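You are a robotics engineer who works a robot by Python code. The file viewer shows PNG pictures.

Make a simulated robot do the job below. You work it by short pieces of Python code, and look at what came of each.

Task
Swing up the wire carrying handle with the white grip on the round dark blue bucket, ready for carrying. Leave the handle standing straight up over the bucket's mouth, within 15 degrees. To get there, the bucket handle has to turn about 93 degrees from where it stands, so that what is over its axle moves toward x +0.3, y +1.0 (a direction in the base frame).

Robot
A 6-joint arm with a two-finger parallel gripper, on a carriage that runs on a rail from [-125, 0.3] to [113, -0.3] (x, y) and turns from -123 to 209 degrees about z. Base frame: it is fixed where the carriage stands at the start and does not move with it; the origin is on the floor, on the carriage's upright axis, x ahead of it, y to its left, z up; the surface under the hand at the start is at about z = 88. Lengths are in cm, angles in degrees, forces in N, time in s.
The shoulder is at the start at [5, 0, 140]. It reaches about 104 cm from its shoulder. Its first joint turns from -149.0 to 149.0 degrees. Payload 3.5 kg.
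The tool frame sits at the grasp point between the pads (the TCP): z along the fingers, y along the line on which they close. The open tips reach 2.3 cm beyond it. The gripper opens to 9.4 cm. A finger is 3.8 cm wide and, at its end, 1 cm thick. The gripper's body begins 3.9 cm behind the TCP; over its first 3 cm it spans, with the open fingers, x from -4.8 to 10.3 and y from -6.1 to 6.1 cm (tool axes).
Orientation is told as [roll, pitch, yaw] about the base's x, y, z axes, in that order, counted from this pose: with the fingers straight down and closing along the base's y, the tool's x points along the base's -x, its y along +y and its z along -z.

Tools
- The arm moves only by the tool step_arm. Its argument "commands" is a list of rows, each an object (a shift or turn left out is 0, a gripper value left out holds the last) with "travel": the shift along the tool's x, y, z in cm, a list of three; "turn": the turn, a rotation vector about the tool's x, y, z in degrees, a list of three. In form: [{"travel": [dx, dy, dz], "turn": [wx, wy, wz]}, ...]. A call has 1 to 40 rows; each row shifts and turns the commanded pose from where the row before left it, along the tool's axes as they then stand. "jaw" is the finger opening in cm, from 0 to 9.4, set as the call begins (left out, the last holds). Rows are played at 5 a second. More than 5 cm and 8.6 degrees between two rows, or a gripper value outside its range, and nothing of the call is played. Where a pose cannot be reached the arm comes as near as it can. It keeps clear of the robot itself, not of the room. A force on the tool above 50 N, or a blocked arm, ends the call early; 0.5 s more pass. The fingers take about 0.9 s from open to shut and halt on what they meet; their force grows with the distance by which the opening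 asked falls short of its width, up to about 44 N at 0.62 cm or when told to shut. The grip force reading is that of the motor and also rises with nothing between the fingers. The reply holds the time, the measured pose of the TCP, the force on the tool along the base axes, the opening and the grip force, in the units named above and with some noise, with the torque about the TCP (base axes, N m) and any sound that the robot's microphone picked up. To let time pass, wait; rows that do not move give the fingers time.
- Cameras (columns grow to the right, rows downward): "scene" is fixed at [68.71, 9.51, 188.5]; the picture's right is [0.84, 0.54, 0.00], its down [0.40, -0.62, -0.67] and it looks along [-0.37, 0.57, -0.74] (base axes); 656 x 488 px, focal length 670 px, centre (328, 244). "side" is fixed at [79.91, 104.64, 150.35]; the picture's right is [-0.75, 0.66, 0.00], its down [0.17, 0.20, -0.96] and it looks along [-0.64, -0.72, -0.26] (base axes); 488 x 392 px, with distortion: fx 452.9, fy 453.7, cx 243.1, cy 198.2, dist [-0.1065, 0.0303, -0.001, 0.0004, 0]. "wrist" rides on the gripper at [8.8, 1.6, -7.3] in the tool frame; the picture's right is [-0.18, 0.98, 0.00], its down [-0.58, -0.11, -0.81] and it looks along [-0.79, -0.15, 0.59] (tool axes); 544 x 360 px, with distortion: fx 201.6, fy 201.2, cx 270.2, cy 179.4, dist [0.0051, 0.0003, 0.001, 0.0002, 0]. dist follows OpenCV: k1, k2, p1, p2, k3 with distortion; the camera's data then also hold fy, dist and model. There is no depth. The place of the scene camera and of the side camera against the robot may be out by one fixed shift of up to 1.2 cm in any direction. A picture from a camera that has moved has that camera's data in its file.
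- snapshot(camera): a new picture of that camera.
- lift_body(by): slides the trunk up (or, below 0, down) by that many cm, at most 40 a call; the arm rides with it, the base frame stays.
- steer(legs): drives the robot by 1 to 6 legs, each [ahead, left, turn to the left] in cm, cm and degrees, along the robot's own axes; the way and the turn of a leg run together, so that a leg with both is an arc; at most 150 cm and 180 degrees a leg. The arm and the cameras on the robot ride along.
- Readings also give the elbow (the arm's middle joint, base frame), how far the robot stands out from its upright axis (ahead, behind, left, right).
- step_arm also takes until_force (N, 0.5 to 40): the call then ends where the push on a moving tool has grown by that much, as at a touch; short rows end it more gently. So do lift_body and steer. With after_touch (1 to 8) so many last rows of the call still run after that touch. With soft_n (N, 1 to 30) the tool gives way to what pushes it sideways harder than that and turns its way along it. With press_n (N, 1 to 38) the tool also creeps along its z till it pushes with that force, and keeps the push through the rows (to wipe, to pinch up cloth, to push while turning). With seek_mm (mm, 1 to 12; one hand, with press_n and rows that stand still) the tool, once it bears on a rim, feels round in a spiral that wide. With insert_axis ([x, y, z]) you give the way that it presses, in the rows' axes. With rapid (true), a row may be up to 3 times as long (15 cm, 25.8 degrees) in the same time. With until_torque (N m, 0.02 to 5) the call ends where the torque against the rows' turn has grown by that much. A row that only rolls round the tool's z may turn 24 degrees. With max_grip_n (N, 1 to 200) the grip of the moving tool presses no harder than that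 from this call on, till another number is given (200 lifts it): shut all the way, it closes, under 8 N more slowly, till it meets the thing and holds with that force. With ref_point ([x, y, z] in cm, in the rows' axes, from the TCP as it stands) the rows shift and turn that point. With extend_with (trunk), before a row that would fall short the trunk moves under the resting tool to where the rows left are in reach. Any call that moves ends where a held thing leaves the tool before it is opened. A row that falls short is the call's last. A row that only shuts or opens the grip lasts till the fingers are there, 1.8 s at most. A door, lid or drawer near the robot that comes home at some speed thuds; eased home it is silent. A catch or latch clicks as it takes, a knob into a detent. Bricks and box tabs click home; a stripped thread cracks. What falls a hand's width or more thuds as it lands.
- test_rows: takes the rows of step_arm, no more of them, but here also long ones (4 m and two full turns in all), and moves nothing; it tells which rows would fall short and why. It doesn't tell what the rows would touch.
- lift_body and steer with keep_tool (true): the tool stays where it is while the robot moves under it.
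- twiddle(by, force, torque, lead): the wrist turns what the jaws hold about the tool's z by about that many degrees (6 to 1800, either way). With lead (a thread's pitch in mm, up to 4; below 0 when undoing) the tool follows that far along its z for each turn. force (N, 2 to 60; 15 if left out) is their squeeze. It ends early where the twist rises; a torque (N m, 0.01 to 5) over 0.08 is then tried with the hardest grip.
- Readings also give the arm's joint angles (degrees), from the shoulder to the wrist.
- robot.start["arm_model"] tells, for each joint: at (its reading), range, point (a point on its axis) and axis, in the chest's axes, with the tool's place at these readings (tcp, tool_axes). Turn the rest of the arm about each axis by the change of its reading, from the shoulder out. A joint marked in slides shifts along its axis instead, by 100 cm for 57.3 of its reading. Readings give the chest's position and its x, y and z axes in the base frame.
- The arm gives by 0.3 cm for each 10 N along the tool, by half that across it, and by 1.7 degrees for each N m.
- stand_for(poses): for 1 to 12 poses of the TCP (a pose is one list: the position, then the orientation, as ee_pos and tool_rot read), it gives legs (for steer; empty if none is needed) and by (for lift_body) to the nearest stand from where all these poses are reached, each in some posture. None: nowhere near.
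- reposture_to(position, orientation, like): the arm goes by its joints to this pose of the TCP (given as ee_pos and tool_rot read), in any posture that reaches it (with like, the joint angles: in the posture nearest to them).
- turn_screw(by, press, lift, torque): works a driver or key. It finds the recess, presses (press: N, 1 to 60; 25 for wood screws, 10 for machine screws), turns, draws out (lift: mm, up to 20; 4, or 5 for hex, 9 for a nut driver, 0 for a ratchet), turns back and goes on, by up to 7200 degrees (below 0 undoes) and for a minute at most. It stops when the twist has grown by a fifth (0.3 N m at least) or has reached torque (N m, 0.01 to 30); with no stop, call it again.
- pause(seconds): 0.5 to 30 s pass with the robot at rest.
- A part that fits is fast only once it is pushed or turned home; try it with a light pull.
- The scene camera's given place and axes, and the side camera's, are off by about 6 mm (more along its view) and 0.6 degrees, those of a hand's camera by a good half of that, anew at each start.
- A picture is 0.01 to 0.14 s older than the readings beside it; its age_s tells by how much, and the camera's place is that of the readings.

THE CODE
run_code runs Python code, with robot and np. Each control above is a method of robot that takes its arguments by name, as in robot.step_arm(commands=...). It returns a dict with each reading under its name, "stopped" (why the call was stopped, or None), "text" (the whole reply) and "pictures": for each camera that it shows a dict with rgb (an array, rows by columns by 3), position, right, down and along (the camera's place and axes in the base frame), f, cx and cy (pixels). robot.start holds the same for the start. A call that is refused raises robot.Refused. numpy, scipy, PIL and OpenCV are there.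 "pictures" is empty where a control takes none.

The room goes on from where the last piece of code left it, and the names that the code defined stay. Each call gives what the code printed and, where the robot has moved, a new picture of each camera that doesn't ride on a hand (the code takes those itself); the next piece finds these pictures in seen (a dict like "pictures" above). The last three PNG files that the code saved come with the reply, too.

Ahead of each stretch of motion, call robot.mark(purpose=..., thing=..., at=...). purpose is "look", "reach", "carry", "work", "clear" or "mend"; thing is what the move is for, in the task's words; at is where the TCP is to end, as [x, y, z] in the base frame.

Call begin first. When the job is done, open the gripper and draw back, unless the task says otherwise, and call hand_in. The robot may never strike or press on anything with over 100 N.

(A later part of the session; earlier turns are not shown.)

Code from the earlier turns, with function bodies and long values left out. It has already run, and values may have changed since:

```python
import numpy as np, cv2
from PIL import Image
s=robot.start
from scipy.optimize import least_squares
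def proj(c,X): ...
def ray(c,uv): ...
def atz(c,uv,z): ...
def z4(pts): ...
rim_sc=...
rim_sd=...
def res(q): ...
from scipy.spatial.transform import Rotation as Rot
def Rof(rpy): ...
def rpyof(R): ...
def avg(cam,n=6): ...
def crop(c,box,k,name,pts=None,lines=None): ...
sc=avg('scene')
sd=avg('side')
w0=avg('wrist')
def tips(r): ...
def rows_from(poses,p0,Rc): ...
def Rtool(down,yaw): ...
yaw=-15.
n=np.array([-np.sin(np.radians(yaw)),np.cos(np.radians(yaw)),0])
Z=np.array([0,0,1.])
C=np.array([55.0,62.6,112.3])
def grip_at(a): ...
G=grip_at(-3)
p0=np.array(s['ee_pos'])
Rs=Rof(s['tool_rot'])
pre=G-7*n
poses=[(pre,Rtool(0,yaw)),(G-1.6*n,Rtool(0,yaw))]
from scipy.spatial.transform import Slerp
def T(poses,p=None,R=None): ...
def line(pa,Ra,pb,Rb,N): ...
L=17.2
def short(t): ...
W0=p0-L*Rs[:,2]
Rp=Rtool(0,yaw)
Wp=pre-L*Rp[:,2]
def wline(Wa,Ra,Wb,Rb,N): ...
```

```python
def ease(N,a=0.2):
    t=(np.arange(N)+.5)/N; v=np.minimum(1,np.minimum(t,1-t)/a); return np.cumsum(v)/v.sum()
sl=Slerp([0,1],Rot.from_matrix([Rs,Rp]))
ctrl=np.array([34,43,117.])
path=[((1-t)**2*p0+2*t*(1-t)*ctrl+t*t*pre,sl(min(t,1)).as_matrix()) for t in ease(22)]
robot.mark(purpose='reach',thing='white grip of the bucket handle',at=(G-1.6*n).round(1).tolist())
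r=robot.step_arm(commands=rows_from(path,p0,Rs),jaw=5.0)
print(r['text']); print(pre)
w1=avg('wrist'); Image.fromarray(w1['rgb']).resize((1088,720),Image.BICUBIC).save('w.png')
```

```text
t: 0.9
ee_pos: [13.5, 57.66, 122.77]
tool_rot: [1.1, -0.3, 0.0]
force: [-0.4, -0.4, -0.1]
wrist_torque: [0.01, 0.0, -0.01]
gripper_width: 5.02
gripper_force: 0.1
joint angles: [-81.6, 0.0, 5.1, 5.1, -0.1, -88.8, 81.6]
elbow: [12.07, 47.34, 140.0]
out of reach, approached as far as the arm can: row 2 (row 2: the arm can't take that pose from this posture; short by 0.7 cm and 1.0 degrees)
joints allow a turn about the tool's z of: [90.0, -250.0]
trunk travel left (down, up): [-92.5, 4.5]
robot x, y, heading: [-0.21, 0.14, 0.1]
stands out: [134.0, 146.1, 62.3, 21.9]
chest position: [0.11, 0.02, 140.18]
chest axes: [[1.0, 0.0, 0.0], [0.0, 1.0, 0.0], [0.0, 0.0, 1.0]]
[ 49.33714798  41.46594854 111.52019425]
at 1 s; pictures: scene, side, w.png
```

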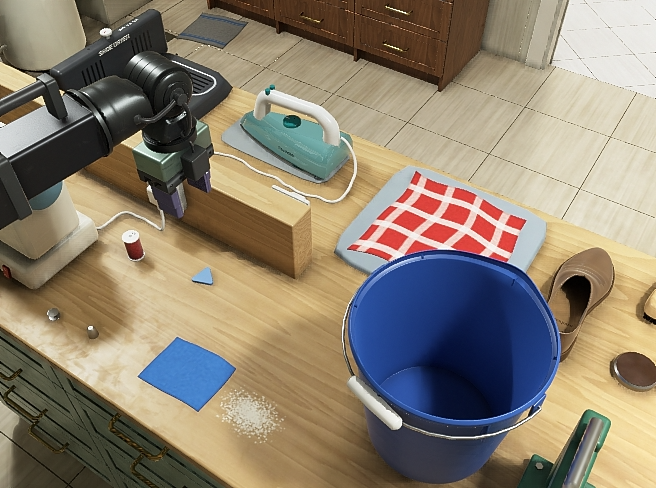

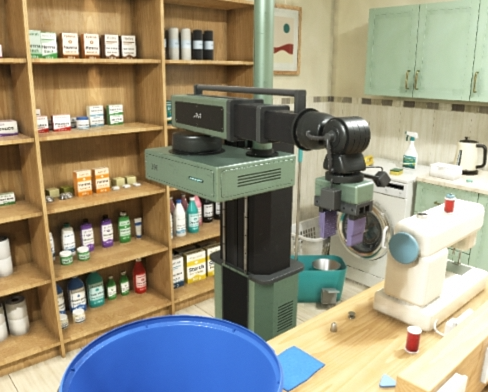

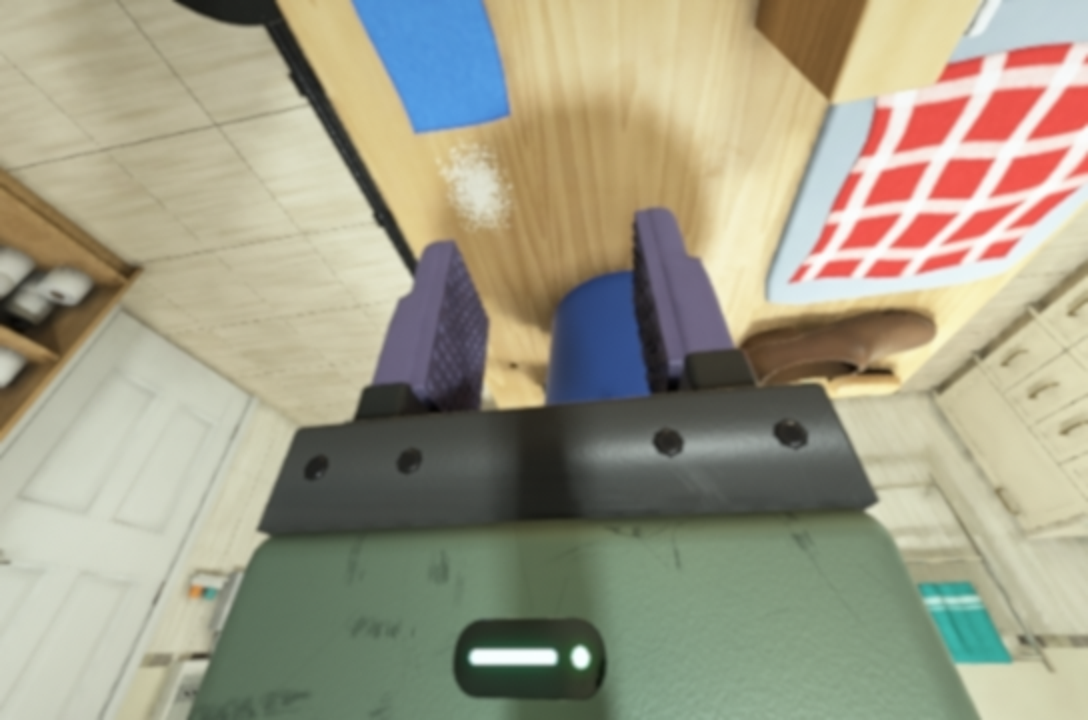

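```python
p0=np.array(r['ee_pos']); Rs=Rof(r['tool_rot'])
X=np.array([1.,0,0]); Y=np.array([0,1.,0])
def rx(a,R): return Rot.from_rotvec(X*a,degrees=True).as_matrix()@R
for N in (5,10,20,30,38):
    ps=[(p0,rx(2*k,Rs)) for k in range(1,N+1)]
    ps.append((p0+Y*10,ps[-1][1]))
    print('pitch then y',N,short(T(ps)))
W0=p0-L*Rs[:,2]
for ang in (20,45,70,90):
  Ra=rx(ang,Rs); base=wline(W0,Rs,W0+X*20,Ra,10); pa=base[-1][0]
  for st in (0.2,0.4,0.6,0.8,1,1.5,2,4,-0.2,-0.4,-1):
    print(ang,'down',st,short(T(base+[(pa-Z*st*k,Ra) for k in range(1,21)])))
```

```text
pitch then y 5 would fall short: row 6 | 7.0 cm and 1.0 degrees; no cl
pitch then y 10 would fall short: row 6, 7, 8, 9, 10, 11 | 0.3 cm and 2.0 degrees; no cl
pitch then y 20 would fall short: row 6, 7, 8, 9, 10, 11, 12, 13, 14, 15, 16, 17, 18, 19, 20, 21 | 0.3 cm and 2.0 degrees; no cl
pitch then y 30 would fall short: row 6, 7, 8, 9, 10, 11, 12, 13, 14, 15, 16, 17, 18, 19, 20, 21, 22, 23, 24, 25, 26, 27, 28, 29, 30, 31 | 0.3 cm and 2.0 degrees; no cl
pitch then y 38 would fall short: row 6, 7, 8, 9, 10, 11, 12, 13, 14, 15, 16, 17, 18, 19, 20, 21, 22, 23, 24, 25, 26, 27, 28, 29, 30, 31, 32, 33, 34, 35, 36, 37, 38, 39 | 0.3 cm and 2.0 degrees; no cl
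20 down 0.2 would fall short: row 13, 15, 17, 19, 21, 23, 25, 27, 30 | 0.3 cm and 0.0 degrees; no cl
20 down 0.4 would fall short: row 11, 12, 13, 14, 15, 16, 17, 18, 19, 20, 21, 22, 23, 24, 25, 26, 27, 28, 29, 30 | 0.5 cm and 0.0 degrees; no cl
20 down 0.6 would fall short: row 11, 12, 13, 14, 15, 16, 17, 18, 19, 20, 21, 22, 23, 24, 25, 26, 27, 28, 29, 30 | 0.7 cm and 0.0 degrees; no cl
20 down 0.8 would fall short: row 11, 12, 13, 14, 15, 16, 17, 18, 19, 20, 21, 22, 23, 24, 25, 26, 27, 28, 29, 30 | 0.9 cm and 0.0 degrees; no cl
20 down 1 would fall short: row 11, 12, 13, 14, 15, 16, 17, 18, 19, 20, 21, 22, 23, 24, 25, 26, 27, 28, 29, 30 | 1.1 cm and 0.0 degrees; the l
20 down 1.5 would fall short: row 11, 12, 13, 14, 15, 16, 17, 18, 19, 20, 21, 22, 23, 24, 25, 26, 27, 28, 29, 30 | 1.6 cm and 0.0 degrees; the l
20 down 2 would fall short: row 11, 12, 13, 14, 15, 16, 17, 18, 19, 20, 21, 22, 23, 24, 25, 26, 27, 28, 29, 30 | 2.1 cm and 0.0 degrees; the l
20 down 4 would fall short: row 11, 12, 13, 14, 15, 16, 17, 18, 19, 20, 21, 22, 23, 24, 25, 26, 27, 28, 29, 30 | 4.1 cm and 0.0 degrees; the l
20 down -0.2 would fall short: row 12, 14, 16, 18, 20, 22, 24, 26, 28, 30 | 0.4 cm and 0.0 degrees; no cl
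20 down -0.4 would fall short: row 11, 12, 13, 14, 15, 16, 17, 18, 19, 20, 21, 22, 23, 24, 25, 26, 27, 28, 29, 30 | 0.3 cm and 0.0 degrees; no cl
20 down -1 would fall short: row 11, 12, 13, 14, 15, 16, 17, 18, 19, 20, 21, 22, 23, 24, 25, 26, 27, 28, 29, 30 | 0.9 cm and 0.0 degrees; no cl
45 down 0.2 would fall short: row 12, 14, 16, 18, 20, 22, 24, 26, 28, 30 | 0.4 cm and 0.0 degrees; no cl
45 down 0.4 would fall short: row 11, 12, 13, 14, 15, 16, 17, 18, 19, 20, 21, 22, 23, 24, 25, 26, 27, 28, 29, 30 | 0.5 cm and 0.0 degrees; no cl
45 down 0.6 would fall short: row 11, 12, 13, 14, 15, 16, 17, 18, 19, 20, 21, 22, 23, 24, 25, 26, 27, 28, 29, 30 | 0.7 cm and 0.0 degrees; no cl
45 down 0.8 would fall short: row 11, 12, 13, 14, 15, 16, 17, 18, 19, 20, 21, 22, 23, 24, 25, 26, 27, 28, 29, 30 | 0.9 cm and 0.0 degrees; no cl
45 down 1 would fall short: row 11, 12, 13, 14, 15, 16, 17, 18, 19, 20, 21, 22, 23, 24, 25, 26, 27, 28, 29, 30 | 1.1 cm and 0.0 degrees; the l
45 down 1.5 would fall short: row 11, 12, 13, 14, 15, 16, 17, 18, 19, 20, 21, 22, 23, 24, 25, 26, 27, 28, 29, 30 | 1.6 cm and 0.0 degrees; the l
45 down 2 would fall short: row 11, 12, 13, 14, 15, 16, 17, 18, 19, 20, 21, 22, 23, 24, 25, 26, 27, 28, 29, 30 | 2.1 cm and 0.0 degrees; the l
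45 down 4 would fall short: row 11, 12, 13, 14, 15, 16, 17, 18, 19, 20, 21, 22, 23, 24, 25, 26, 27, 28, 29, 30 | 4.1 cm and 0.0 degrees; the l
45 down -0.2 would fall short: row 12, 14, 16, 18, 20, 22, 24, 26, 30 | 0.3 cm and 0.0 degrees; no cl
45 down -0.4 would fall short: row 12, 13, 14, 15, 16, 17, 18, 19, 20, 21, 22, 23, 24, 25, 26, 27, 28, 29, 30 | 0.4 cm and 0.0 degrees; no cl
45 down -1 would fall short: row 11, 12, 13, 14, 15, 16, 17, 18, 19, 20, 21, 22, 23, 24, 25, 26, 27, 28, 29, 30 | 0.9 cm and 0.0 degrees; no cl
70 down 0.2 would fall short: row 12, 15, 17, 19, 21, 23, 25, 27, 29 | 0.4 cm and 0.0 degrees; no cl
70 down 0.4 would fall short: row 11, 12, 13, 14, 15, 16, 17, 18, 19, 20, 21, 22, 23, 24, 25, 26, 27, 28, 29, 30 | 0.4 cm and 0.0 degrees; no cl
70 down 0.6 would fall short: row 11, 12, 13, 14, 15, 16, 17, 18, 19, 20, 21, 22, 23, 24, 25, 26, 27, 28, 29, 30 | 0.6 cm and 0.0 degrees; no cl
70 down 0.8 would fall short: row 11, 12, 13, 14, 15, 16, 17, 18, 19, 20, 21, 22, 23, 24, 25, 26, 27, 28, 29, 30 | 0.8 cm and 0.0 degrees; no cl
70 down 1 would fall short: row 11, 12, 13, 14, 15, 16, 17, 18, 19, 20, 21, 22, 23, 24, 25, 26, 27, 28, 29, 30 | 1.0 cm and 0.0 degrees; the l
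70 down 1.5 would fall short: row 11, 12, 13, 14, 15, 16, 17, 18, 19, 20, 21, 22, 23, 24, 25, 26, 27, 28, 29, 30 | 1.5 cm and 0.0 degrees; the l
70 down 2 would fall short: row 11, 12, 13, 14, 15, 16, 17, 18, 19, 20, 21, 22, 23, 24, 25, 26, 27, 28, 29, 30 | 2.0 cm and 0.0 degrees; the l
70 down 4 would fall short: row 11, 12, 13, 14, 15, 16, 17, 18, 19, 20, 21, 22, 23, 24, 25, 26, 27, 28, 29, 30 | 4.0 cm and 0.0 degrees; the l
70 down -0.2 would fall short: row 12, 14, 16, 18, 20, 22, 24, 26, 29 | 0.4 cm and 0.0 degrees; no cl
70 down -0.4 would fall short: row 11, 12, 13, 14, 15, 16, 17, 18, 19, 20, 21, 22, 23, 24, 25, 26, 27, 29, 30 | 0.3 cm and 0.0 degrees; no cl
70 down -1 would fall short: row 11, 12, 13, 14, 15, 16, 17, 18, 19, 20, 21, 22, 23, 24, 25, 26, 27, 28, 29, 30 | 0.9 cm and 0.0 degrees; no cl
90 down 0.2 would fall short: row 12, 13, 14, 15, 16, 17, 18, 19, 20, 21, 22, 23, 24, 25, 26, 27, 28, 29, 30 | 0.3 cm and 0.0 degrees; no cl
90 down 0.4 would fall short: row 12, 13, 14, 15, 16, 17, 18, 19, 20, 21, 22, 23, 24, 25, 26, 27, 28, 29, 30 | 0.7 cm and 0.0 degrees; no cl
90 down 0.6 would fall short: row 11, 12, 13, 14, 15, 16, 17, 18, 19, 20, 21, 22, 23, 24, 25, 26, 27, 28, 29, 30 | 0.5 cm and 0.0 degrees; no cl
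90 down 0.8 would fall short: row 11, 12, 13, 14, 15, 16, 17, 18, 19, 20, 21, 22, 23, 24, 25, 26, 27, 28, 29, 30 | 0.7 cm and 0.0 degrees; no cl
90 down 1 would fall short: row 11, 12, 13, 14, 15, 16, 17, 18, 19, 20, 21, 22, 23, 24, 25, 26, 27, 28, 29, 30 | 0.9 cm and 0.0 degrees; the l
90 down 1.5 would fall short: row 11, 12, 13, 14, 15, 16, 17, 18, 19, 20, 21, 22, 23, 24, 25, 26, 27, 28, 29, 30 | 1.4 cm and 0.0 degrees; the l
90 down 2 would fall short: row 11, 12, 13, 14, 15, 16, 17, 18, 19, 20, 21, 22, 23, 24, 25, 26, 27, 28, 29, 30 | 1.9 cm and 0.0 degrees; the l
90 down 4 would fall short: row 11, 12, 13, 14, 15, 16, 17, 18, 19, 20, 21, 22, 23, 24, 25, 26, 27, 28, 29, 30 | 3.8 cm and 0.0 degrees; the l
90 down -0.2 would fall short: row 12, 13, 14, 15, 16, 17, 18, 19, 20, 21, 22, 23, 24, 25, 26, 27, 28, 29, 30 | 0.4 cm and 0.0 degrees; no cl
90 down -0.4 would fall short: row 11, 12, 13, 14, 15, 16, 17, 18, 19, 20, 21, 22, 23, 24, 25, 26, 27, 28, 29, 30 | 0.4 cm and 0.0 degrees; no cl
90 down -1 would fall short: row 11, 12, 13, 14, 15, 16, 17, 18, 19, 20, 21, 22, 23, 24, 25, 26, 27, 28, 29, 30 | 1.1 cm and 0.0 degrees; no cl
at 1 s; pictures: scene, side
```

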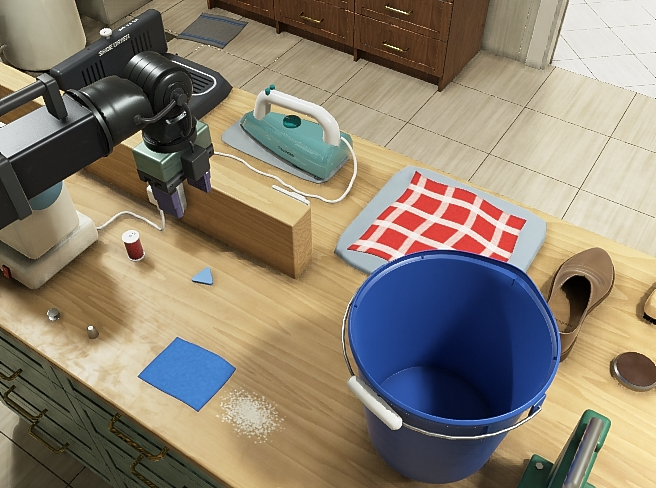

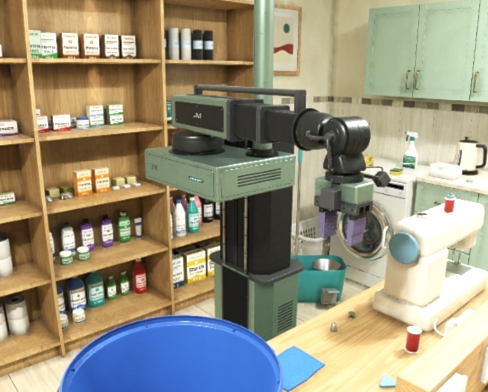

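```python
def frame(th): R=Rtool(th,yaw); return R,R[:,2],R[:,1]
R35,f_,m_=frame(36)
tip=G-3.5*n-2.2*Z
tcp_pre=tip+4.7*m_-2.3*f_
Wpre=tcp_pre-L*f_
print('tcp_pre',tcp_pre,'Wpre',Wpre,'W0',W0)
Wb=Wpre.copy(); Wb[2]=W0[2]
sl=Slerp([0,1],Rot.from_matrix([Rs,R35]))
path=[]
for t in ease(16):
    R=sl(min(t,1)).as_matrix(); path.append((W0+(Wb-W0)*t+L*R[:,2],R))
rows=rows_from(path,p0,Rs)
t=robot.test_rows(commands=rows)['text']; print(t)
if t.startswith('every'):
    robot.mark(purpose='reach',thing='white grip of the bucket handle',at=path[-1][0].round(1).tolist())
    r=robot.step_arm(commands=rows,jaw=9.4); r2=r
    print(r['text']); print(path[-1][0],rpyof(R35))
    w2=avg('wrist'); sc2=avg('scene'); sd2=avg('side')
    Image.fromarray(w2['rgb']).resize((1088,720),Image.BICUBIC).save('w.png')
```

```text
tcp_pre [ 50.47643101  45.71781069 114.47448021] Wpre [ 46.8749401   32.27686366 124.58438655] W0 [ 13.40995802  57.32980399 139.96659452]
every row is in reach
t: 4.6
ee_pos: [50.33, 45.74, 129.91]
tool_rot: [53.9, 0.0, -15.1]
force: [0.0, 0.4, 0.3]
wrist_torque: [0.01, 0.0, 0.0]
gripper_width: 9.34
gripper_force: 0.0
joint angles: [-37.6, 0.0, 3.7, 3.7, 39.7, -49.9, 37.8]
elbow: [39.07, 26.22, 140.16]
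joints allow a turn about the tool's z of: [130.0, -210.0]
trunk travel left (down, up): [-92.5, 4.5]
robot x, y, heading: [-0.21, 0.14, 0.1]
stands out: [134.0, 146.1, 51.2, 21.8]
chest position: [0.11, 0.03, 140.18]
chest axes: [[1.0, 0.0, 0.0], [0.0, 1.0, -0.0001], [0.0, 0.0001, 1.0]]
[ 50.47643101  45.71781069 129.85668818] [ 5.40000000e+01  1.27222187e-14 -1.50000000e+01]
at 5 s; pictures: scene, side, w.png
```

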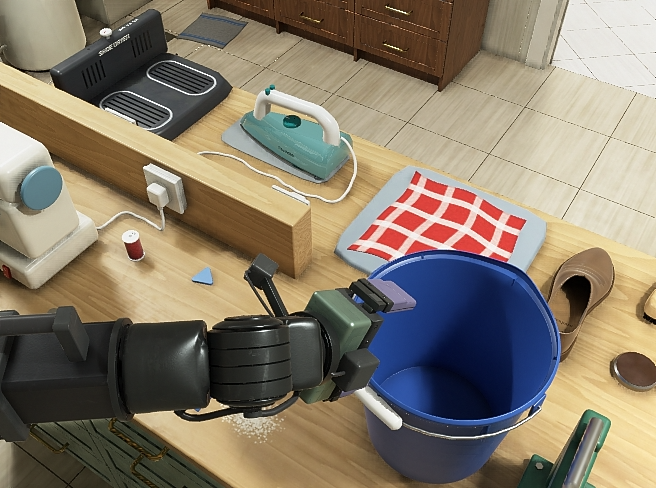

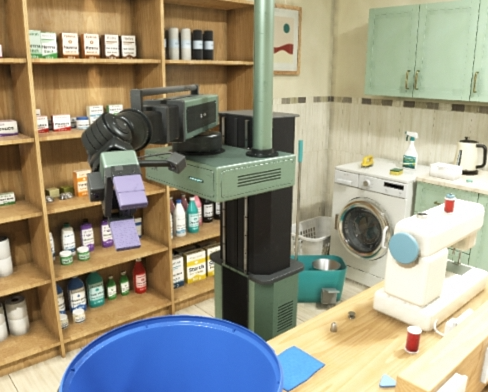

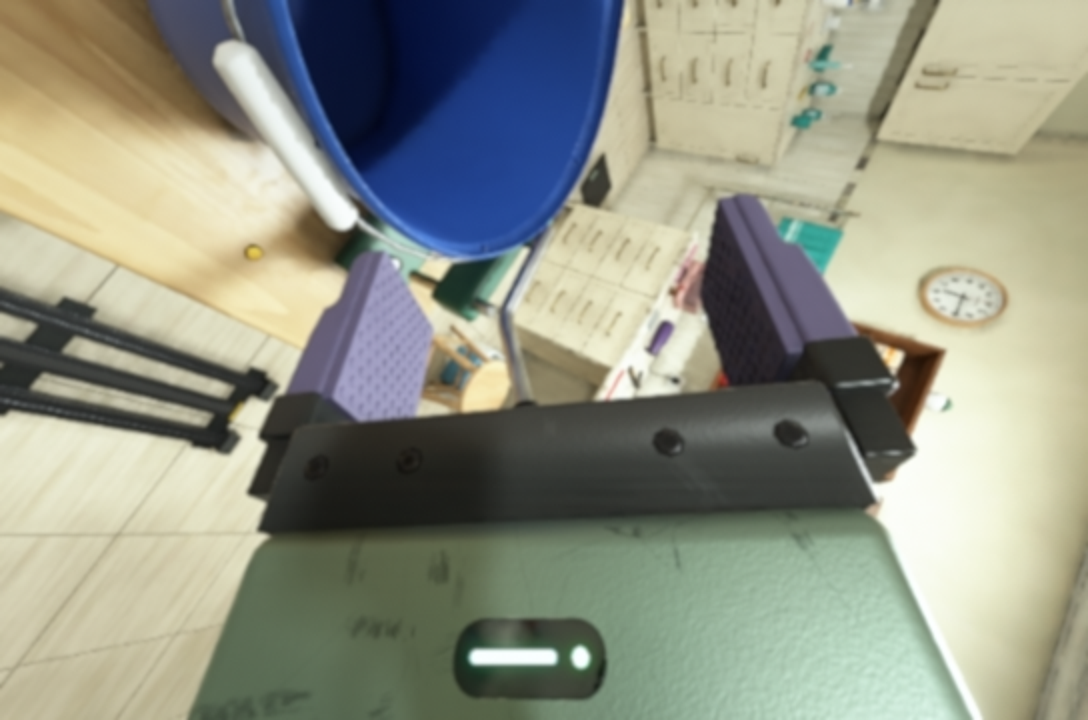

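```python
ax=np.cross(n,Z)
def circ(c,rad,z,N=90): a=np.linspace(0,2*np.pi,N); return np.stack([c[0]+rad*np.cos(a),c[1]+rad*np.sin(a),z+0*a],-1)
crop(w2,(80,0,330,160),5,'a.png',lines=[[G-4.3*ax,G+4.3*ax]],pts=circ(C,14.06,114.3))
crop(sc2,(340,265,430,345),10,'b.png',lines=tips(r2))
crop(sd2,(85,165,165,260),10,'c.png',lines=tips(r2))
```

```text
at 5 s; pictures: a.png, b.png, c.png
```

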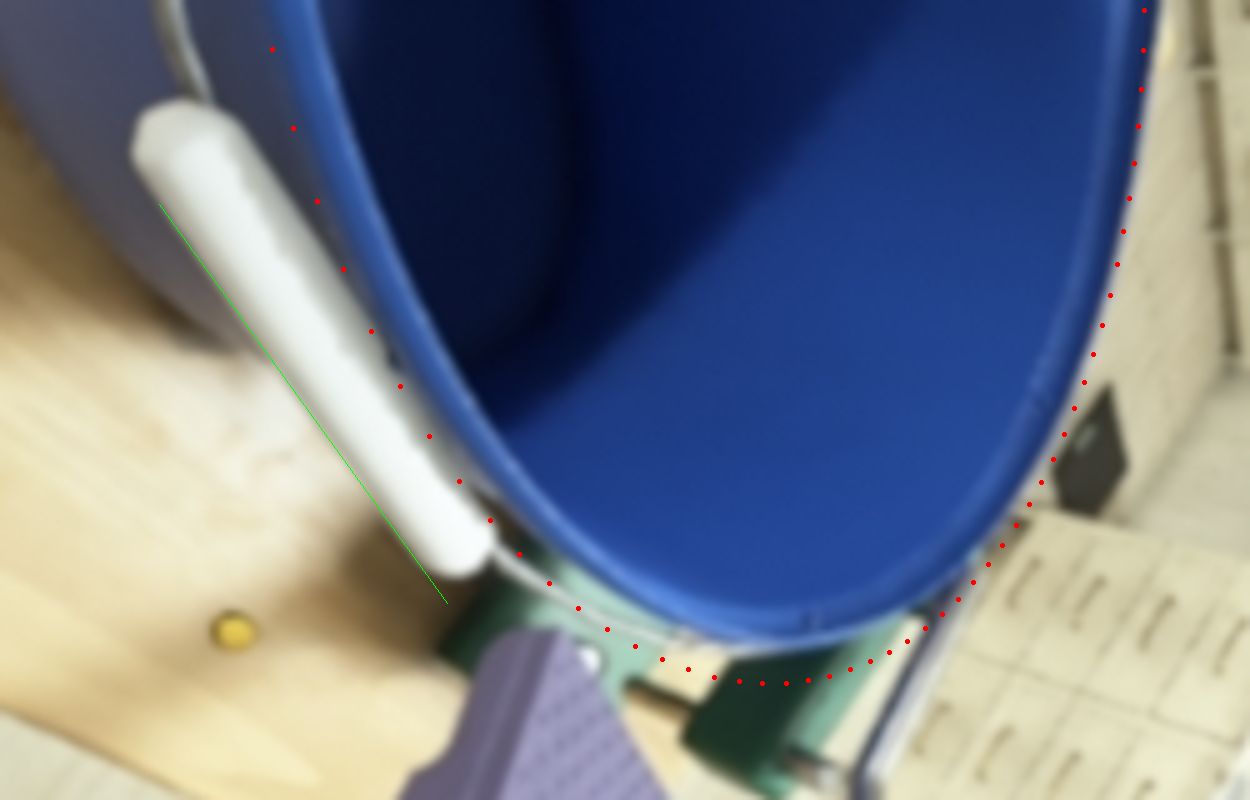

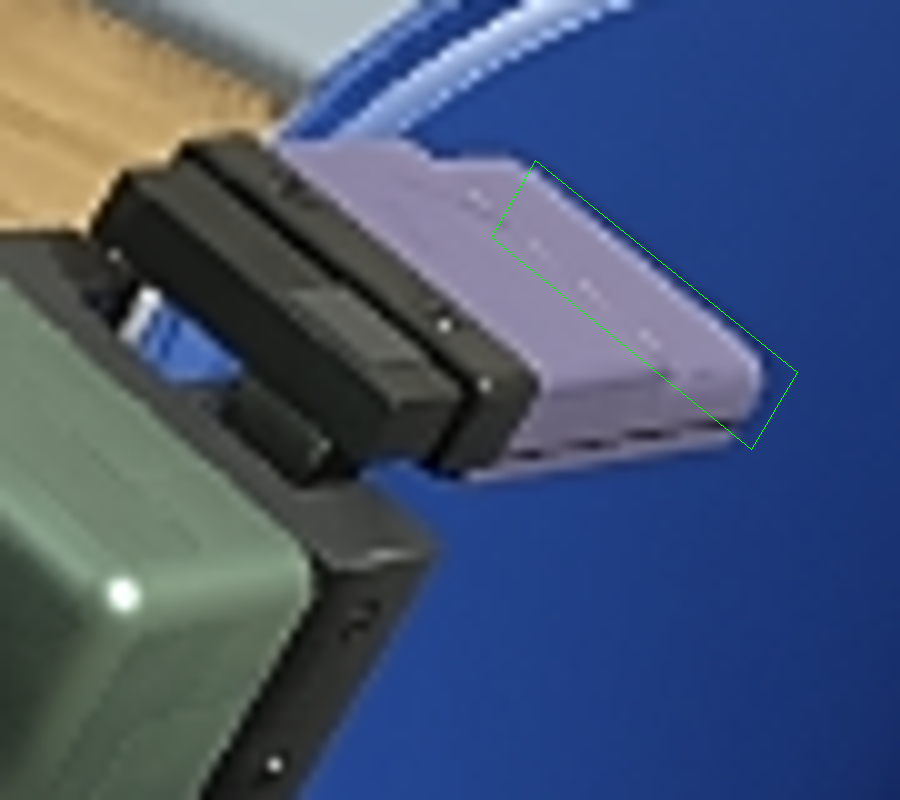

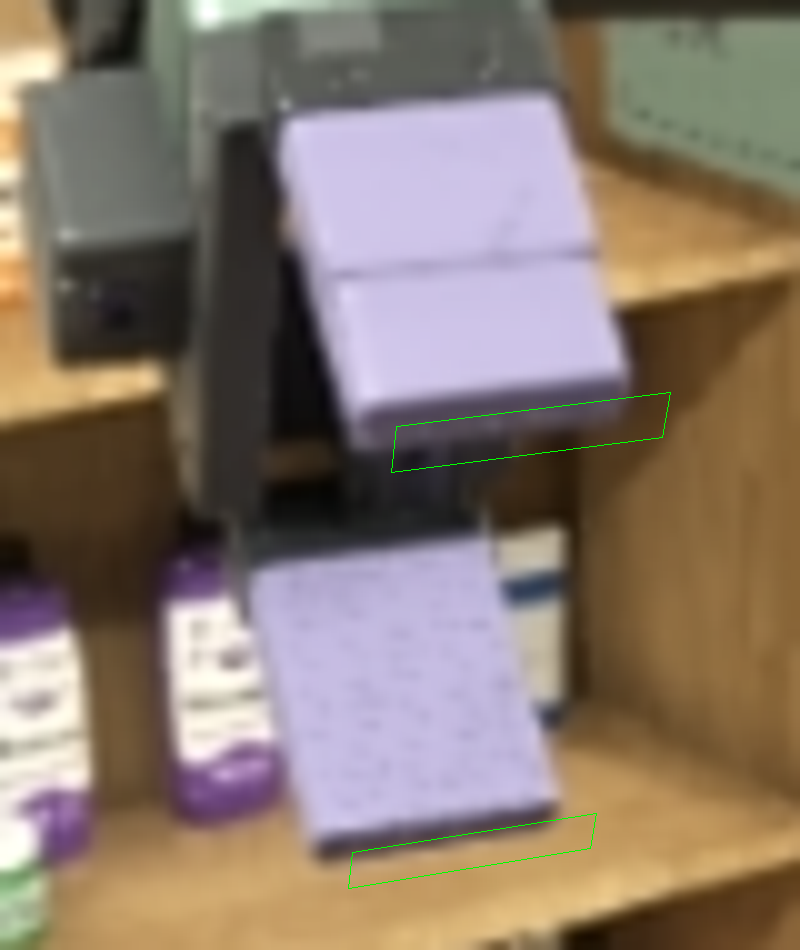

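```python
def un(pts,o,k): return [np.array([o[0]+u/k-.5,o[1]+v/k-.5]) for u,v in pts]
def adj(c,d):
    M=np.stack([c['right'],c['down'],c['along']],1); c=dict(c)
    c['position']=c['position']+M@d[:3]; M=M@Rot.from_rotvec(d[3:6],degrees=True).as_matrix()
    c['right'],c['down'],c['along']=M.T; return c
def sh(c,d): c=dict(c); c['position']=c['position']+d; return c
tc=lambda r,i: tips(r)[i][:4].mean(0)
known=[('sc',tc(s,1),proj(sc,tc(s,1))[0]+[-5.3,-3.1]),('sc',tc(s,0),proj(sc,tc(s,0))[0]+[-4.6,-3.4]),('sc',tc(r2,0),proj(sc,tc(r2,0))[0]+[-2.3,-.8]),
 ('sd',tc(s,0),proj(sd,tc(s,0))[0]+[-3.2,-.4]),('sd',tc(s,1),proj(sd,tc(s,1))[0]+[-3.2,-.4]),('sd',tc(r2,0),proj(sd,tc(r2,0))[0]+[-4,-2]),('sd',tc(r2,1),proj(sd,tc(r2,1))[0]+[-3.8,-2])]
for Xk,uv in zip([tips(s)[1][0],tips(s)[1][3],tips(s)[0][0],tips(s)[0][3]],un([(218,197),(288,316),(720,119),(694,268)],(120,60),3)): known.append(('w0',Xk,uv))
feat=[{'sc':un([(217,305)],(330,350),10)[0],'w2':un([(185,135)],(80,0),5)[0]},
      {'sc':un([(665,738)],(330,350),10)[0],'w2':un([(458,545)],(80,0),5)[0]},
      {'sc':(198,411),'w0':(210,69)},{'sc':(236,369),'w0':(256.5,61),'sd':(287,391)},{'sc':(296,279),'w0':(380,19)},{'sc':(177,337),'sd':(324,364)},{'sc':(138,375),'sd':(295,346)}]
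rims={'sc':rim_sc,'sd':rim_sd,'w2':un([(268,0),(300,125),(350,260),(400,370),(450,445),(500,505),(560,565),(640,620),(720,645),(780,650),(860,635),(940,595),(1000,525),(1050,450),(1100,320),(1130,190)],(80,0),5)}
WC={'w0':w0,'w2':w2}
def cams(q):
    c={'sc':sh(adj(sc,q[0:6]),q[18:21]),'sd':sh(adj(sd,q[6:12]),q[18:21])}
    for k,v in WC.items(): c[k]=adj(v,q[12:18])
    return c
def rimd(c,uv,b):
    d=ray(c,uv); Xz=atz(c,uv,b[2]); e=Xz[:2]-b[:2]; rr=np.linalg.norm(e); e=e/rr
    dr=d[:2]@e; return (rr-b[3])*abs(d[2])/np.hypot(d[2],dr)-0.35
def res(q,show=False):
    c=cams(q); b=q[21:25]; F=q[25:].reshape(-1,3)
    A=list(q[:21]/np.array([.35,.35,.6,.4,.4,.4]*2+[.2,.2,.3,.25,.25,.25]+[.5]*3))
    B=[x for k,Xk,uv in known for x in (proj(c[k],Xk)[0]-uv)/(2.5 if k[0]=='w' else .8)]
    D=[x for f,Xf in zip(feat,F) for k,uv in f.items() for x in (proj(c[k],Xf)[0]-uv)/1.2]
    E=[rimd(c[k],uv,b)/.15 for k,v in rims.items() for uv in v]
    if show:
        for z in (A,B,D,E): print(np.round(z,1))
    return np.array(A+B+D+E)
q0=np.r_[np.zeros(21),55,62.6,114,13.7,np.concatenate([atz(sc,f['sc'],112 if i<2 else 88) for i,f in enumerate(feat)])]
o=least_squares(res,q0); q=o.x; res(q,True)
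b=q[21:25]; F=q[25:].reshape(-1,3); print(b,F.round(2))
Gm=F[:2].mean(0); print('G',Gm,'dir',np.degrees(np.arctan2(*(F[1]-F[0])[[1,0]])),'R',np.linalg.norm(Gm[:2]-b[:2]),np.degrees(np.arctan2(*(b[:2]-Gm[:2]))))
c=cams(q)
for z in (111,112,113,114): Xa=atz(c['sc'],un([(500,478)],(490,360),10)[0],z); print(z,(Xa-b[:3])@n,(Xa-b[:3])@ax)
```

```text
[ 0.5 -0.   1.5 -0.7 -0.1 -0.2  0.  -0.4  0.1 -0.   0.4 -0.2 -1.3  0.9
  0.5 -0.3 -0.3 -0.5  0.   1.  -0.4]
[ 0.2  0.6  0.6  0.2 -0.3  0.2 -0.4 -0.8  0.  -0.8  0.8  0.5  0.8  0.6
  0.4  0.   1.   0.3 -0.4  0.1 -0.6  0.3]
[ 0.7 -0.6 -0.5  0.3  0.6 -0.5 -0.6  0.3 -0.7  0.2  0.9  0.2 -1.   0.
  0.3  0.8  0.4  0.6  0.1 -0.1 -0.1 -0.  -0.  -0.  -0.   0.  -0.1 -0.2
 -0.3  0.2]
[-0.3 -0.5 -0.1  0.7  0.  -0.  -0.1  0.2  0.4  0.1 -0.5 -0.3  0.3  0.5
  0.1 -0.2 -0.2  0.5  0.5  0.2 -0.4 -0.8 -0.8 -0.7 -0.3  0.7  0.5  0.4
 -0.3 -0.3 -0.1  0.4 -1.3 -0.7 -0.3  0.6  0.6  0.5  0.7  0.7 -0.1 -0.4
 -0.4  0.9 -0.2  0.5 -0.  -0.2]
[ 54.32689272  62.74116744 114.01429511  13.58856119] [[ 46.61  49.98 111.96]
 [ 54.37  47.82 111.92]
 [ 21.46  43.64  87.76]
 [ 21.73  53.21  87.91]
 [ 18.97  75.5   87.59]
 [  9.24  52.6   88.33]
 [  8.7   43.25  88.11]]
G [ 50.49002279  48.9004117  111.94382215] dir -15.556039974891574 R 14.362732691388835 15.494190249823244
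111 0.9399358058841559 14.18584029231688
112 0.318343784742924 14.355930118500206
113 -0.30324823639831877 14.526019944683517
114 -0.9248402575395616 14.69610977086683
at 5 s; pictures: none, as the robot has not moved
```

```python
robot.mark(purpose='reach',thing='white grip of the bucket handle',at=[50.4,45.7,115.1])
r=robot.lift_body(by=-14.8); r3=r; print(r['text'])
w3=avg('wrist'); sc3=avg('scene'); sd3=avg('side')
Image.fromarray(w3['rgb']).resize((1088,720),Image.BICUBIC).save('w.png')
crop(adj(w3,q[12:18]),(130,0,380,190),5,'a.png',lines=[F[:2]]+tips(r3),pts=circ(b,b[3],b[2]))
```

```text
t: 6.6
ee_pos: [50.57, 45.66, 115.16]
tool_rot: [54.1, 0.1, -15.1]
force: [-0.6, -0.5, -0.3]
wrist_torque: [0.01, 0.03, -0.04]
gripper_width: 9.34
gripper_force: 0.1
joint angles: [-37.6, 0.0, 3.7, 3.7, 39.9, -50.0, 37.7]
elbow: [38.9, 26.18, 125.45]
trunk travel left (down, up): [-77.7, 19.3]
robot x, y, heading: [-0.21, 0.14, 0.1]
stands out: [134.0, 146.1, 51.2, 21.9]
chest position: [-0.06, -0.13, 125.13]
chest axes: [[1.0, 0.0, -0.0001], [0.0, 1.0, 0.0], [0.0001, 0.0, 1.0]]
at 7 s; pictures: scene, side, w.png, a.png
```

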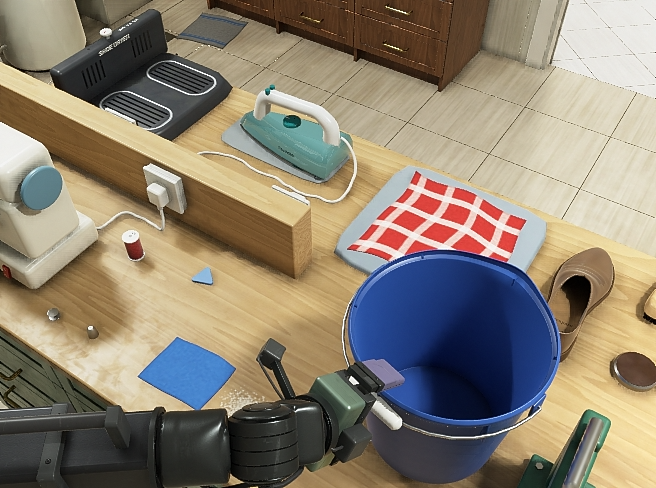

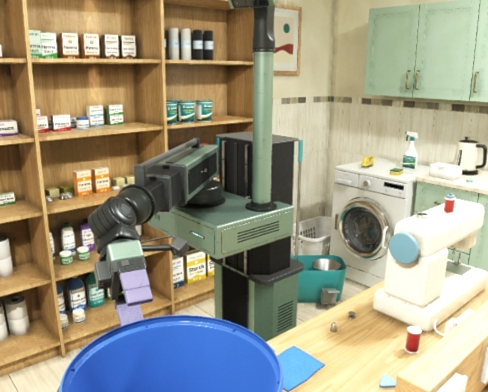

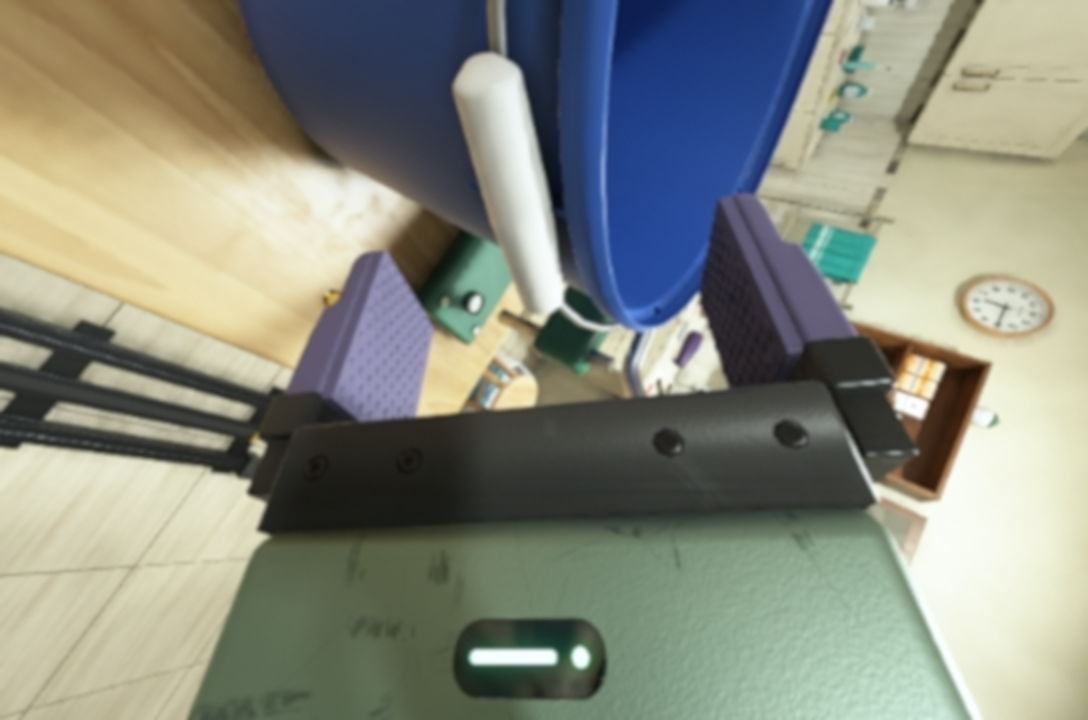

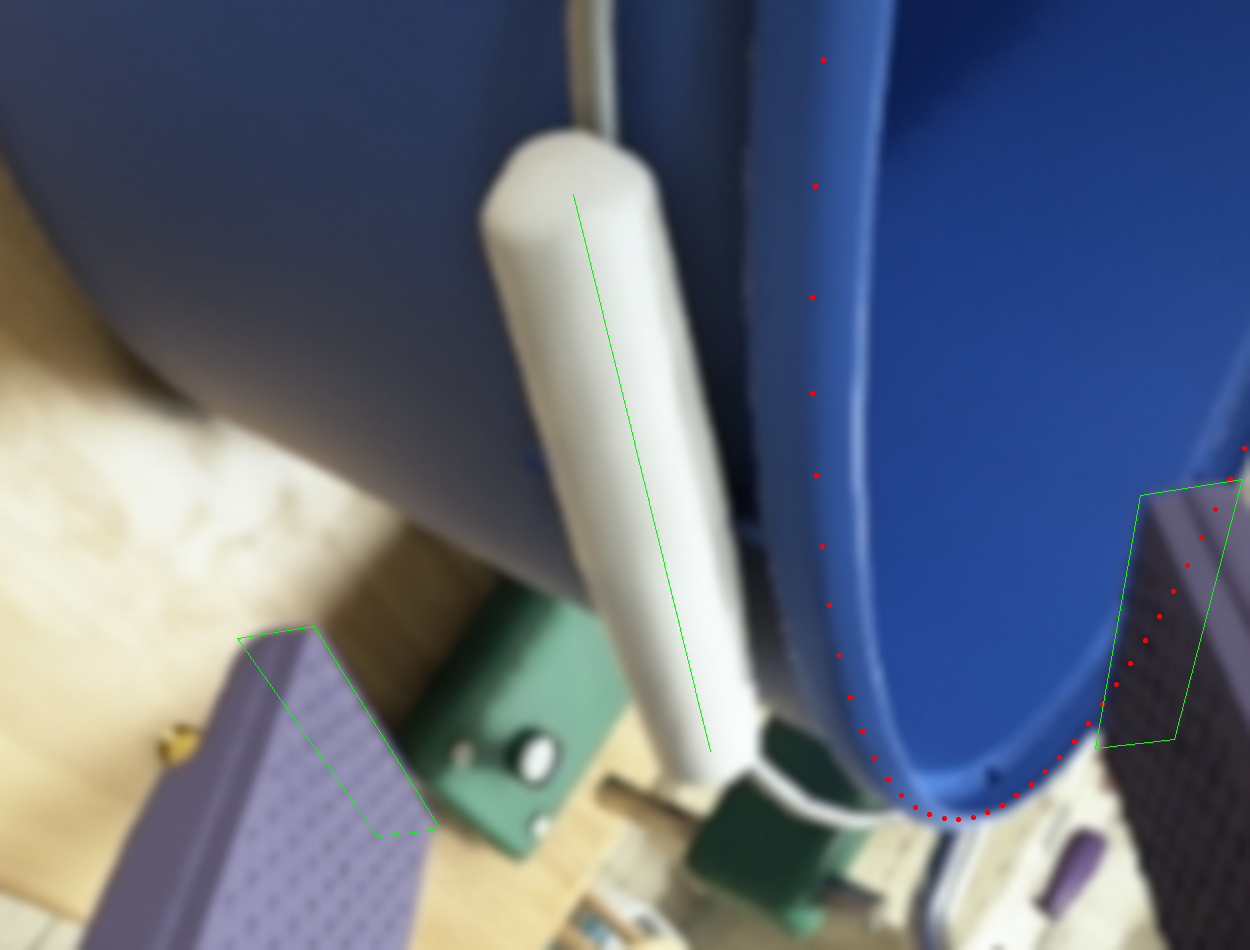

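```python
WC['w3']=w3
feat[0]['w3']=un([(570,190)],(130,0),5)[0]; feat[1]['w3']=un([(708,755)],(130,0),5)[0]
o=least_squares(res,q); q=o.x; res(q,True); c=cams(q)
b=q[21:25]; F=q[25:].reshape(-1,3); Gm=F[:2].mean(0)
print(b,F[:2].round(2),'G',Gm,'dir',np.degrees(np.arctan2(*(F[1]-F[0])[[1,0]])),'R',np.linalg.norm(Gm[:2]-b[:2]))
e=(F[1]-F[0])/np.linalg.norm(F[1]-F[0])
for k,o_,pts in (('w3',(130,0),[(481,220),(530,400),(595,610),(655,760),(657,185),(705,400),(745,600),(762,730)]),('w2',(80,0),[(133,160),(240,315),(430,565),(243,125),(340,280),(492,530)])):
    print([round(float((Gm-c[k]['position'])@np.cross(ray(c[k],uv),e)/np.linalg.norm(np.cross(ray(c[k],uv),e))),2) for uv in un(pts,o_,5)])
yaw=-15.5; n=np.array([-np.sin(np.radians(yaw)),np.cos(np.radians(yaw)),0]); ax=np.cross(n,Z)
Rh=float((b[:3]-Gm)@n)/np.cos(np.radians(3)); C=Gm+Rh*(n*np.cos(np.radians(3))+Z*np.sin(np.radians(3))); print(C,Rh)
print(w2['position'],w3['position'],w0['position'])
```

```text
[ 0.5 -0.   1.5 -0.7 -0.1 -0.2  0.  -0.4  0.1 -0.   0.4 -0.2 -1.2  0.9
  0.5 -0.3 -0.4 -0.5  0.   1.  -0.4]
[ 0.2  0.6  0.6  0.2 -0.3  0.2 -0.4 -0.9  0.  -0.8  0.9  0.5  0.8  0.5
  0.4  0.   1.   0.3 -0.4  0.1 -0.7  0.3]
[ 0.8 -0.6 -0.6 -0.  -0.   0.2  0.5 -0.3 -0.7  0.6  0.2 -0.2 -0.8  0.2
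  0.9  0.3 -1.   0.   0.3  0.8  0.4  0.6  0.1 -0.1 -0.1 -0.   0.   0.
  0.  -0.  -0.1 -0.2 -0.3  0.2]
[-0.3 -0.5 -0.1  0.7  0.  -0.  -0.1  0.2  0.4  0.1 -0.5 -0.3  0.4  0.5
  0.2 -0.2 -0.2  0.5  0.5  0.2 -0.4 -0.7 -0.8 -0.7 -0.3  0.7  0.5  0.5
 -0.3 -0.3 -0.1  0.4 -1.3 -0.7 -0.3  0.6  0.6  0.5  0.6  0.7 -0.1 -0.4
 -0.4  0.9 -0.2  0.5 -0.  -0.2]
[ 54.32569871  62.74146842 114.00700485  13.58960686] [[ 46.6   50.02 111.9 ]
 [ 54.37  47.78 111.92]] G [ 50.48531675  48.90165938 111.91167627] dir -16.031490753049713 R 14.362759061120883
[-0.95, -1.03, -1.06, -0.88, 0.88, 0.97, 1.02, 0.92]
[-0.89, -0.92, -0.66, 0.96, 0.98, 0.96]
[ 54.32359711  62.74205124 112.66439657] 14.382469570228414
[ 40.8   43.16 135.58] [ 40.76  43.18 120.78] [  3.96  59.59 130.27]
at 7 s; pictures: none, as the robot has not moved
```

```python
from scipy.optimize import brentq
from scipy.interpolate import PchipInterpolator as PI
rg=1.0; hw=4.67
p3=np.array([50.45,45.70,115.12]); R3=Rof([54.0,0.03,-15.08]); W3=p3-L*R3[:,2]; h=W3[2]-C[2]; print('h',h)
rad=np.radians
def fm(th): return np.array([np.cos(rad(th)),-np.sin(rad(th))]),np.array([np.sin(rad(th)),np.cos(rad(th))])
def from_tip(u,v):
    Wf=lambda th:np.array([u,v])-(L+2.3)*fm(th)[0]+hw*fm(th)[1]
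    th=brentq(lambda th:Wf(th)[1]-h,-50,65); return Wf(th)[0],th
tA=PI([-3,4,10,15,28,38,52,66,95],[0.85,0.6,0.36,0.4,0.8,1.4,3.5,5.2,5.2]); sA=PI([-3,66,90,95],[0,0,0.9,1.0])
def from_alpha(a):
    g=Rh*np.array([-np.cos(rad(a)),np.sin(rad(a))])
    Wf=lambda th:g+(hw-rg-sA(a))*fm(th)[1]+(tA(a)-L-2.3)*fm(th)[0]
    th=brentq(lambda th:Wf(th)[1]-h,-50,65); return Wf(th)[0],th
def tip_of(uw,th): return np.array([uw,h])+(L+2.3)*fm(th)[0]-hw*fm(th)[1]
def pose(uw,th,lat=0,yw=None):
    R=Rtool(th,yaw if yw is None else yw); return C+uw*n+h*Z+lat*ax+L*R[:,2],R
out=np.array([[2.3,-hw],[2.3,-hw-1],[0.5,-hw-1],[0.4,-hw-1.4],[-2,-hw-1.4],[-2,-6.3],[-4.5,-6.3],[-10.7,-5],[-17.2,-6.5],[-21,-6]])
out=np.concatenate([np.linspace(a_,b_,20) for a_,b_ in zip(out[:-1],out[1:])])
def clear(uw,th):
    f,m=fm(th); Pp=np.array([uw,h])+np.outer(out[:,0]+L,f)+np.outer(out[:,1],m)
    du=np.maximum(-13.59-Pp[:,0],0); dv=np.maximum(Pp[:,1]-(114.0-C[2]),0); return (np.hypot(du,dv)-.35).min()
for a in (-3,0,3,6,9,12,15,18,22,26,30,40,50,60,66,75,83,90):
    uw,th=from_alpha(a); print(a,round(uw,2),round(th,1),tip_of(uw,th).round(2),round(clear(uw,th),2))
uw3=(W3-C)@n; lat3=(W3-C)@ax; t3=tip_of(uw3,36); print(uw3,lat3,t3)
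t0=tip_of(*from_alpha(-3))
k1=np.array([t0[0]-0.6,t3[1]]); k2=np.array([t0[0],t3[1]-0.1])
path=[]
for t in np.r_[0.03,0.1,np.linspace(0.2,1,7)]:
    tp=(1-t)**3*t3+3*t*(1-t)**2*k1+3*t*t*(1-t)*k2+t**3*t0
    w_=min(1,t/0.7); path.append(pose(*from_tip(*tp),lat=lat3*(1-w_),yw=-15.08+(yaw+15.08)*w_))
A1=[-1,1.2,3.5,6,8.5,11,13.5,16,19,22,25,27.5,29.2,30]
path1=path+[pose(*from_alpha(a)) for a in A1]
print(T(path1+[pose(*from_alpha(a)) for a in np.linspace(34,90,15)],p3,R3))
print(np.array([np.r_[x['travel'],x['turn']] for x in rows_from(path1,p3,R3)]).round(2))
```

```text
h 12.565508381610982
-3 -27.92 33.3 [-14.2   -2.06] 0.26
0 -28.78 30.0 [-14.24  -1.24] 0.3
3 -29.52 26.9 [-14.25  -0.43] 0.31
6 -30.18 23.9 [-14.25   0.38] 0.31
9 -30.73 21.1 [-14.22   1.18] 0.28
12 -31.03 18.6 [-14.04   1.92] 0.26
15 -31.22 16.2 [-13.79   2.65] 0.24
18 -31.29 13.8 [-13.48   3.37] 0.72
22 -31.23 10.9 [-12.97   4.3 ] 1.63
26 -31.01 8.0 [-12.36   5.21] 2.53
30 -30.65 5.3 [-11.66   6.11] 3.21
40 -28.98 -1.1 [-9.39  8.28] 4.88
50 -25.87 -7.4 [-5.94 10.44] 6.26
60 -22.41 -13.5 [-2.36 12.59] 7.31
66 -20.6 -16.6 [-0.58 13.67] 6.55
75 -18.37 -18.7 [ 1.6  14.39] 5.39
83 -16.27 -18.7 [ 3.69 14.4 ] 4.74
90 -14.45 -18.1 [ 5.53 14.19] 4.4
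-31.372093004105892 0.9288693917956634 [-18.34121874  -2.6744134 ]
every row is in reach
[[ 0.03  0.18  0.25  0.   -0.03 -0.01]
 [ 0.08  0.39  0.54  0.01 -0.03  0.02]
 [ 0.11  0.48  0.66  0.01 -0.05  0.04]
 [ 0.15  0.51  0.69 -0.02 -0.06  0.05]
 [ 0.16  0.39  0.48 -0.12 -0.06  0.05]
 [ 0.16  0.29  0.29 -0.27 -0.06  0.05]
 [ 0.12  0.22  0.11 -0.48 -0.05  0.03]
 [-0.    0.19 -0.05 -0.74  0.   -0.  ]
 [ 0.    0.18 -0.19 -1.04 -0.    0.  ]
 [ 0.    0.35 -0.5  -2.23  0.   -0.  ]
 [-0.    0.4  -0.51 -2.35 -0.    0.  ]
 [-0.    0.44 -0.49 -2.35 -0.   -0.  ]
 [ 0.    0.5  -0.5  -2.48  0.    0.  ]
 [ 0.    0.52 -0.45 -2.37 -0.    0.  ]
 [-0.    0.54 -0.29 -2.16 -0.   -0.  ]
 [-0.    0.55 -0.19 -2.05 -0.   -0.  ]
 [ 0.    0.56 -0.12 -1.98  0.   -0.  ]
 [ 0.    0.68 -0.05 -2.29  0.    0.  ]
 [ 0.    0.68  0.05 -2.21 -0.    0.  ]
 [-0.    0.67  0.14 -2.14 -0.   -0.  ]
 [-0.    0.55  0.18 -1.74  0.    0.  ]
 [ 0.    0.37  0.15 -1.16 -0.    0.  ]
 [ 0.    0.17  0.08 -0.54  0.   -0.  ]]
at 7 s; pictures: scene, side
```

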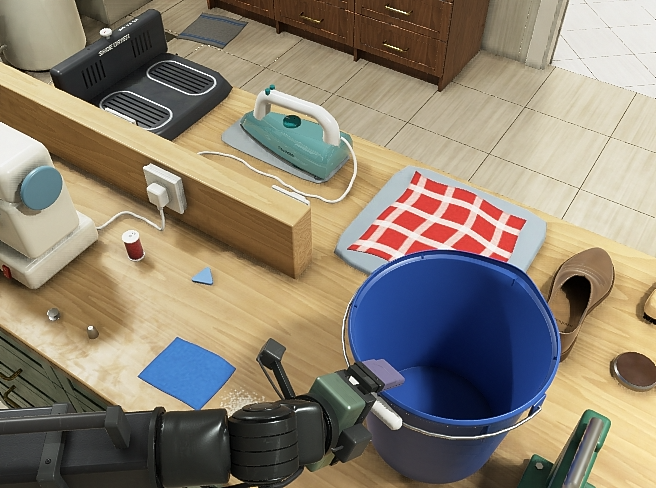

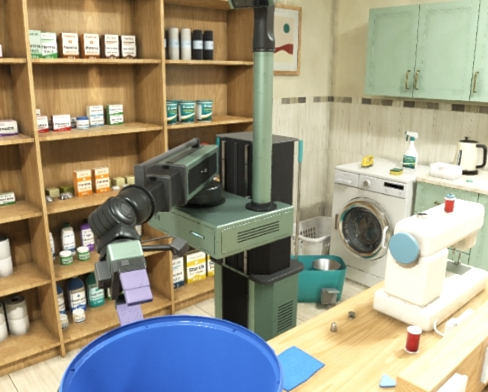

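```python
robot.mark(purpose='work',thing='wire carrying handle with the white grip',at=path1[-1][0].round(1).tolist())
r=robot.step_arm(commands=rows_from(path1,p3,R3),until_force=12); r4=r; print(r['text']); print(path1[-1][0],rpyof(path1[-1][1]))
def bail(a,C_=None):
    C_=C if C_ is None else C_; d=-n*np.cos(rad(a))+Z*np.sin(rad(a)); return [C_+Rh*d-4*ax,C_+Rh*d+4*ax]
def look(a):
    w=adj(avg('wrist',3),q[12:18]); s_=sh(adj(avg('scene',3),q[:6]),q[18:21]); d_=sh(adj(avg('side',3),q[6:12]),q[18:21])
    crop(w,(60,0,420,240),3,'w.png',lines=[bail(a)],pts=circ(b,b[3],b[2]))
    crop(s_,(320,200,600,488),4,'a.png',lines=[bail(a)],pts=circ(b,b[3],b[2]))
    crop(d_,(30,190,310,392),4,'b.png',lines=[bail(a)],pts=circ(b,b[3],b[2]))
    return w,s_,d_
v4=look(30)
```

```text
t: 12.8
ee_pos: [50.86, 49.53, 123.53]
tool_rot: [84.9, 0.2, -15.5]
force: [-0.5, 0.3, -1.3]
wrist_torque: [0.01, 0.01, 0.01]
gripper_width: 9.34
gripper_force: 0.6
joint angles: [-38.7, 0.0, 3.7, 3.7, 81.1, -36.1, 7.3]
elbow: [38.41, 26.75, 125.38]
joints allow a turn about the tool's z of: [160.0, -180.0]
trunk travel left (down, up): [-77.7, 19.3]
robot x, y, heading: [-0.21, 0.14, 0.1]
stands out: [134.0, 146.1, 52.8, 21.9]
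chest position: [-0.07, -0.13, 125.09]
chest axes: [[1.0, 0.0, 0.0], [0.0, 1.0, 0.0], [0.0, 0.0, 1.0]]
[ 50.7100089   49.71187312 123.64037676] [ 8.46974772e+01 -1.27222187e-14 -1.55000000e+01]
at 13 s; pictures: scene, side, w.png, a.png, b.png
```

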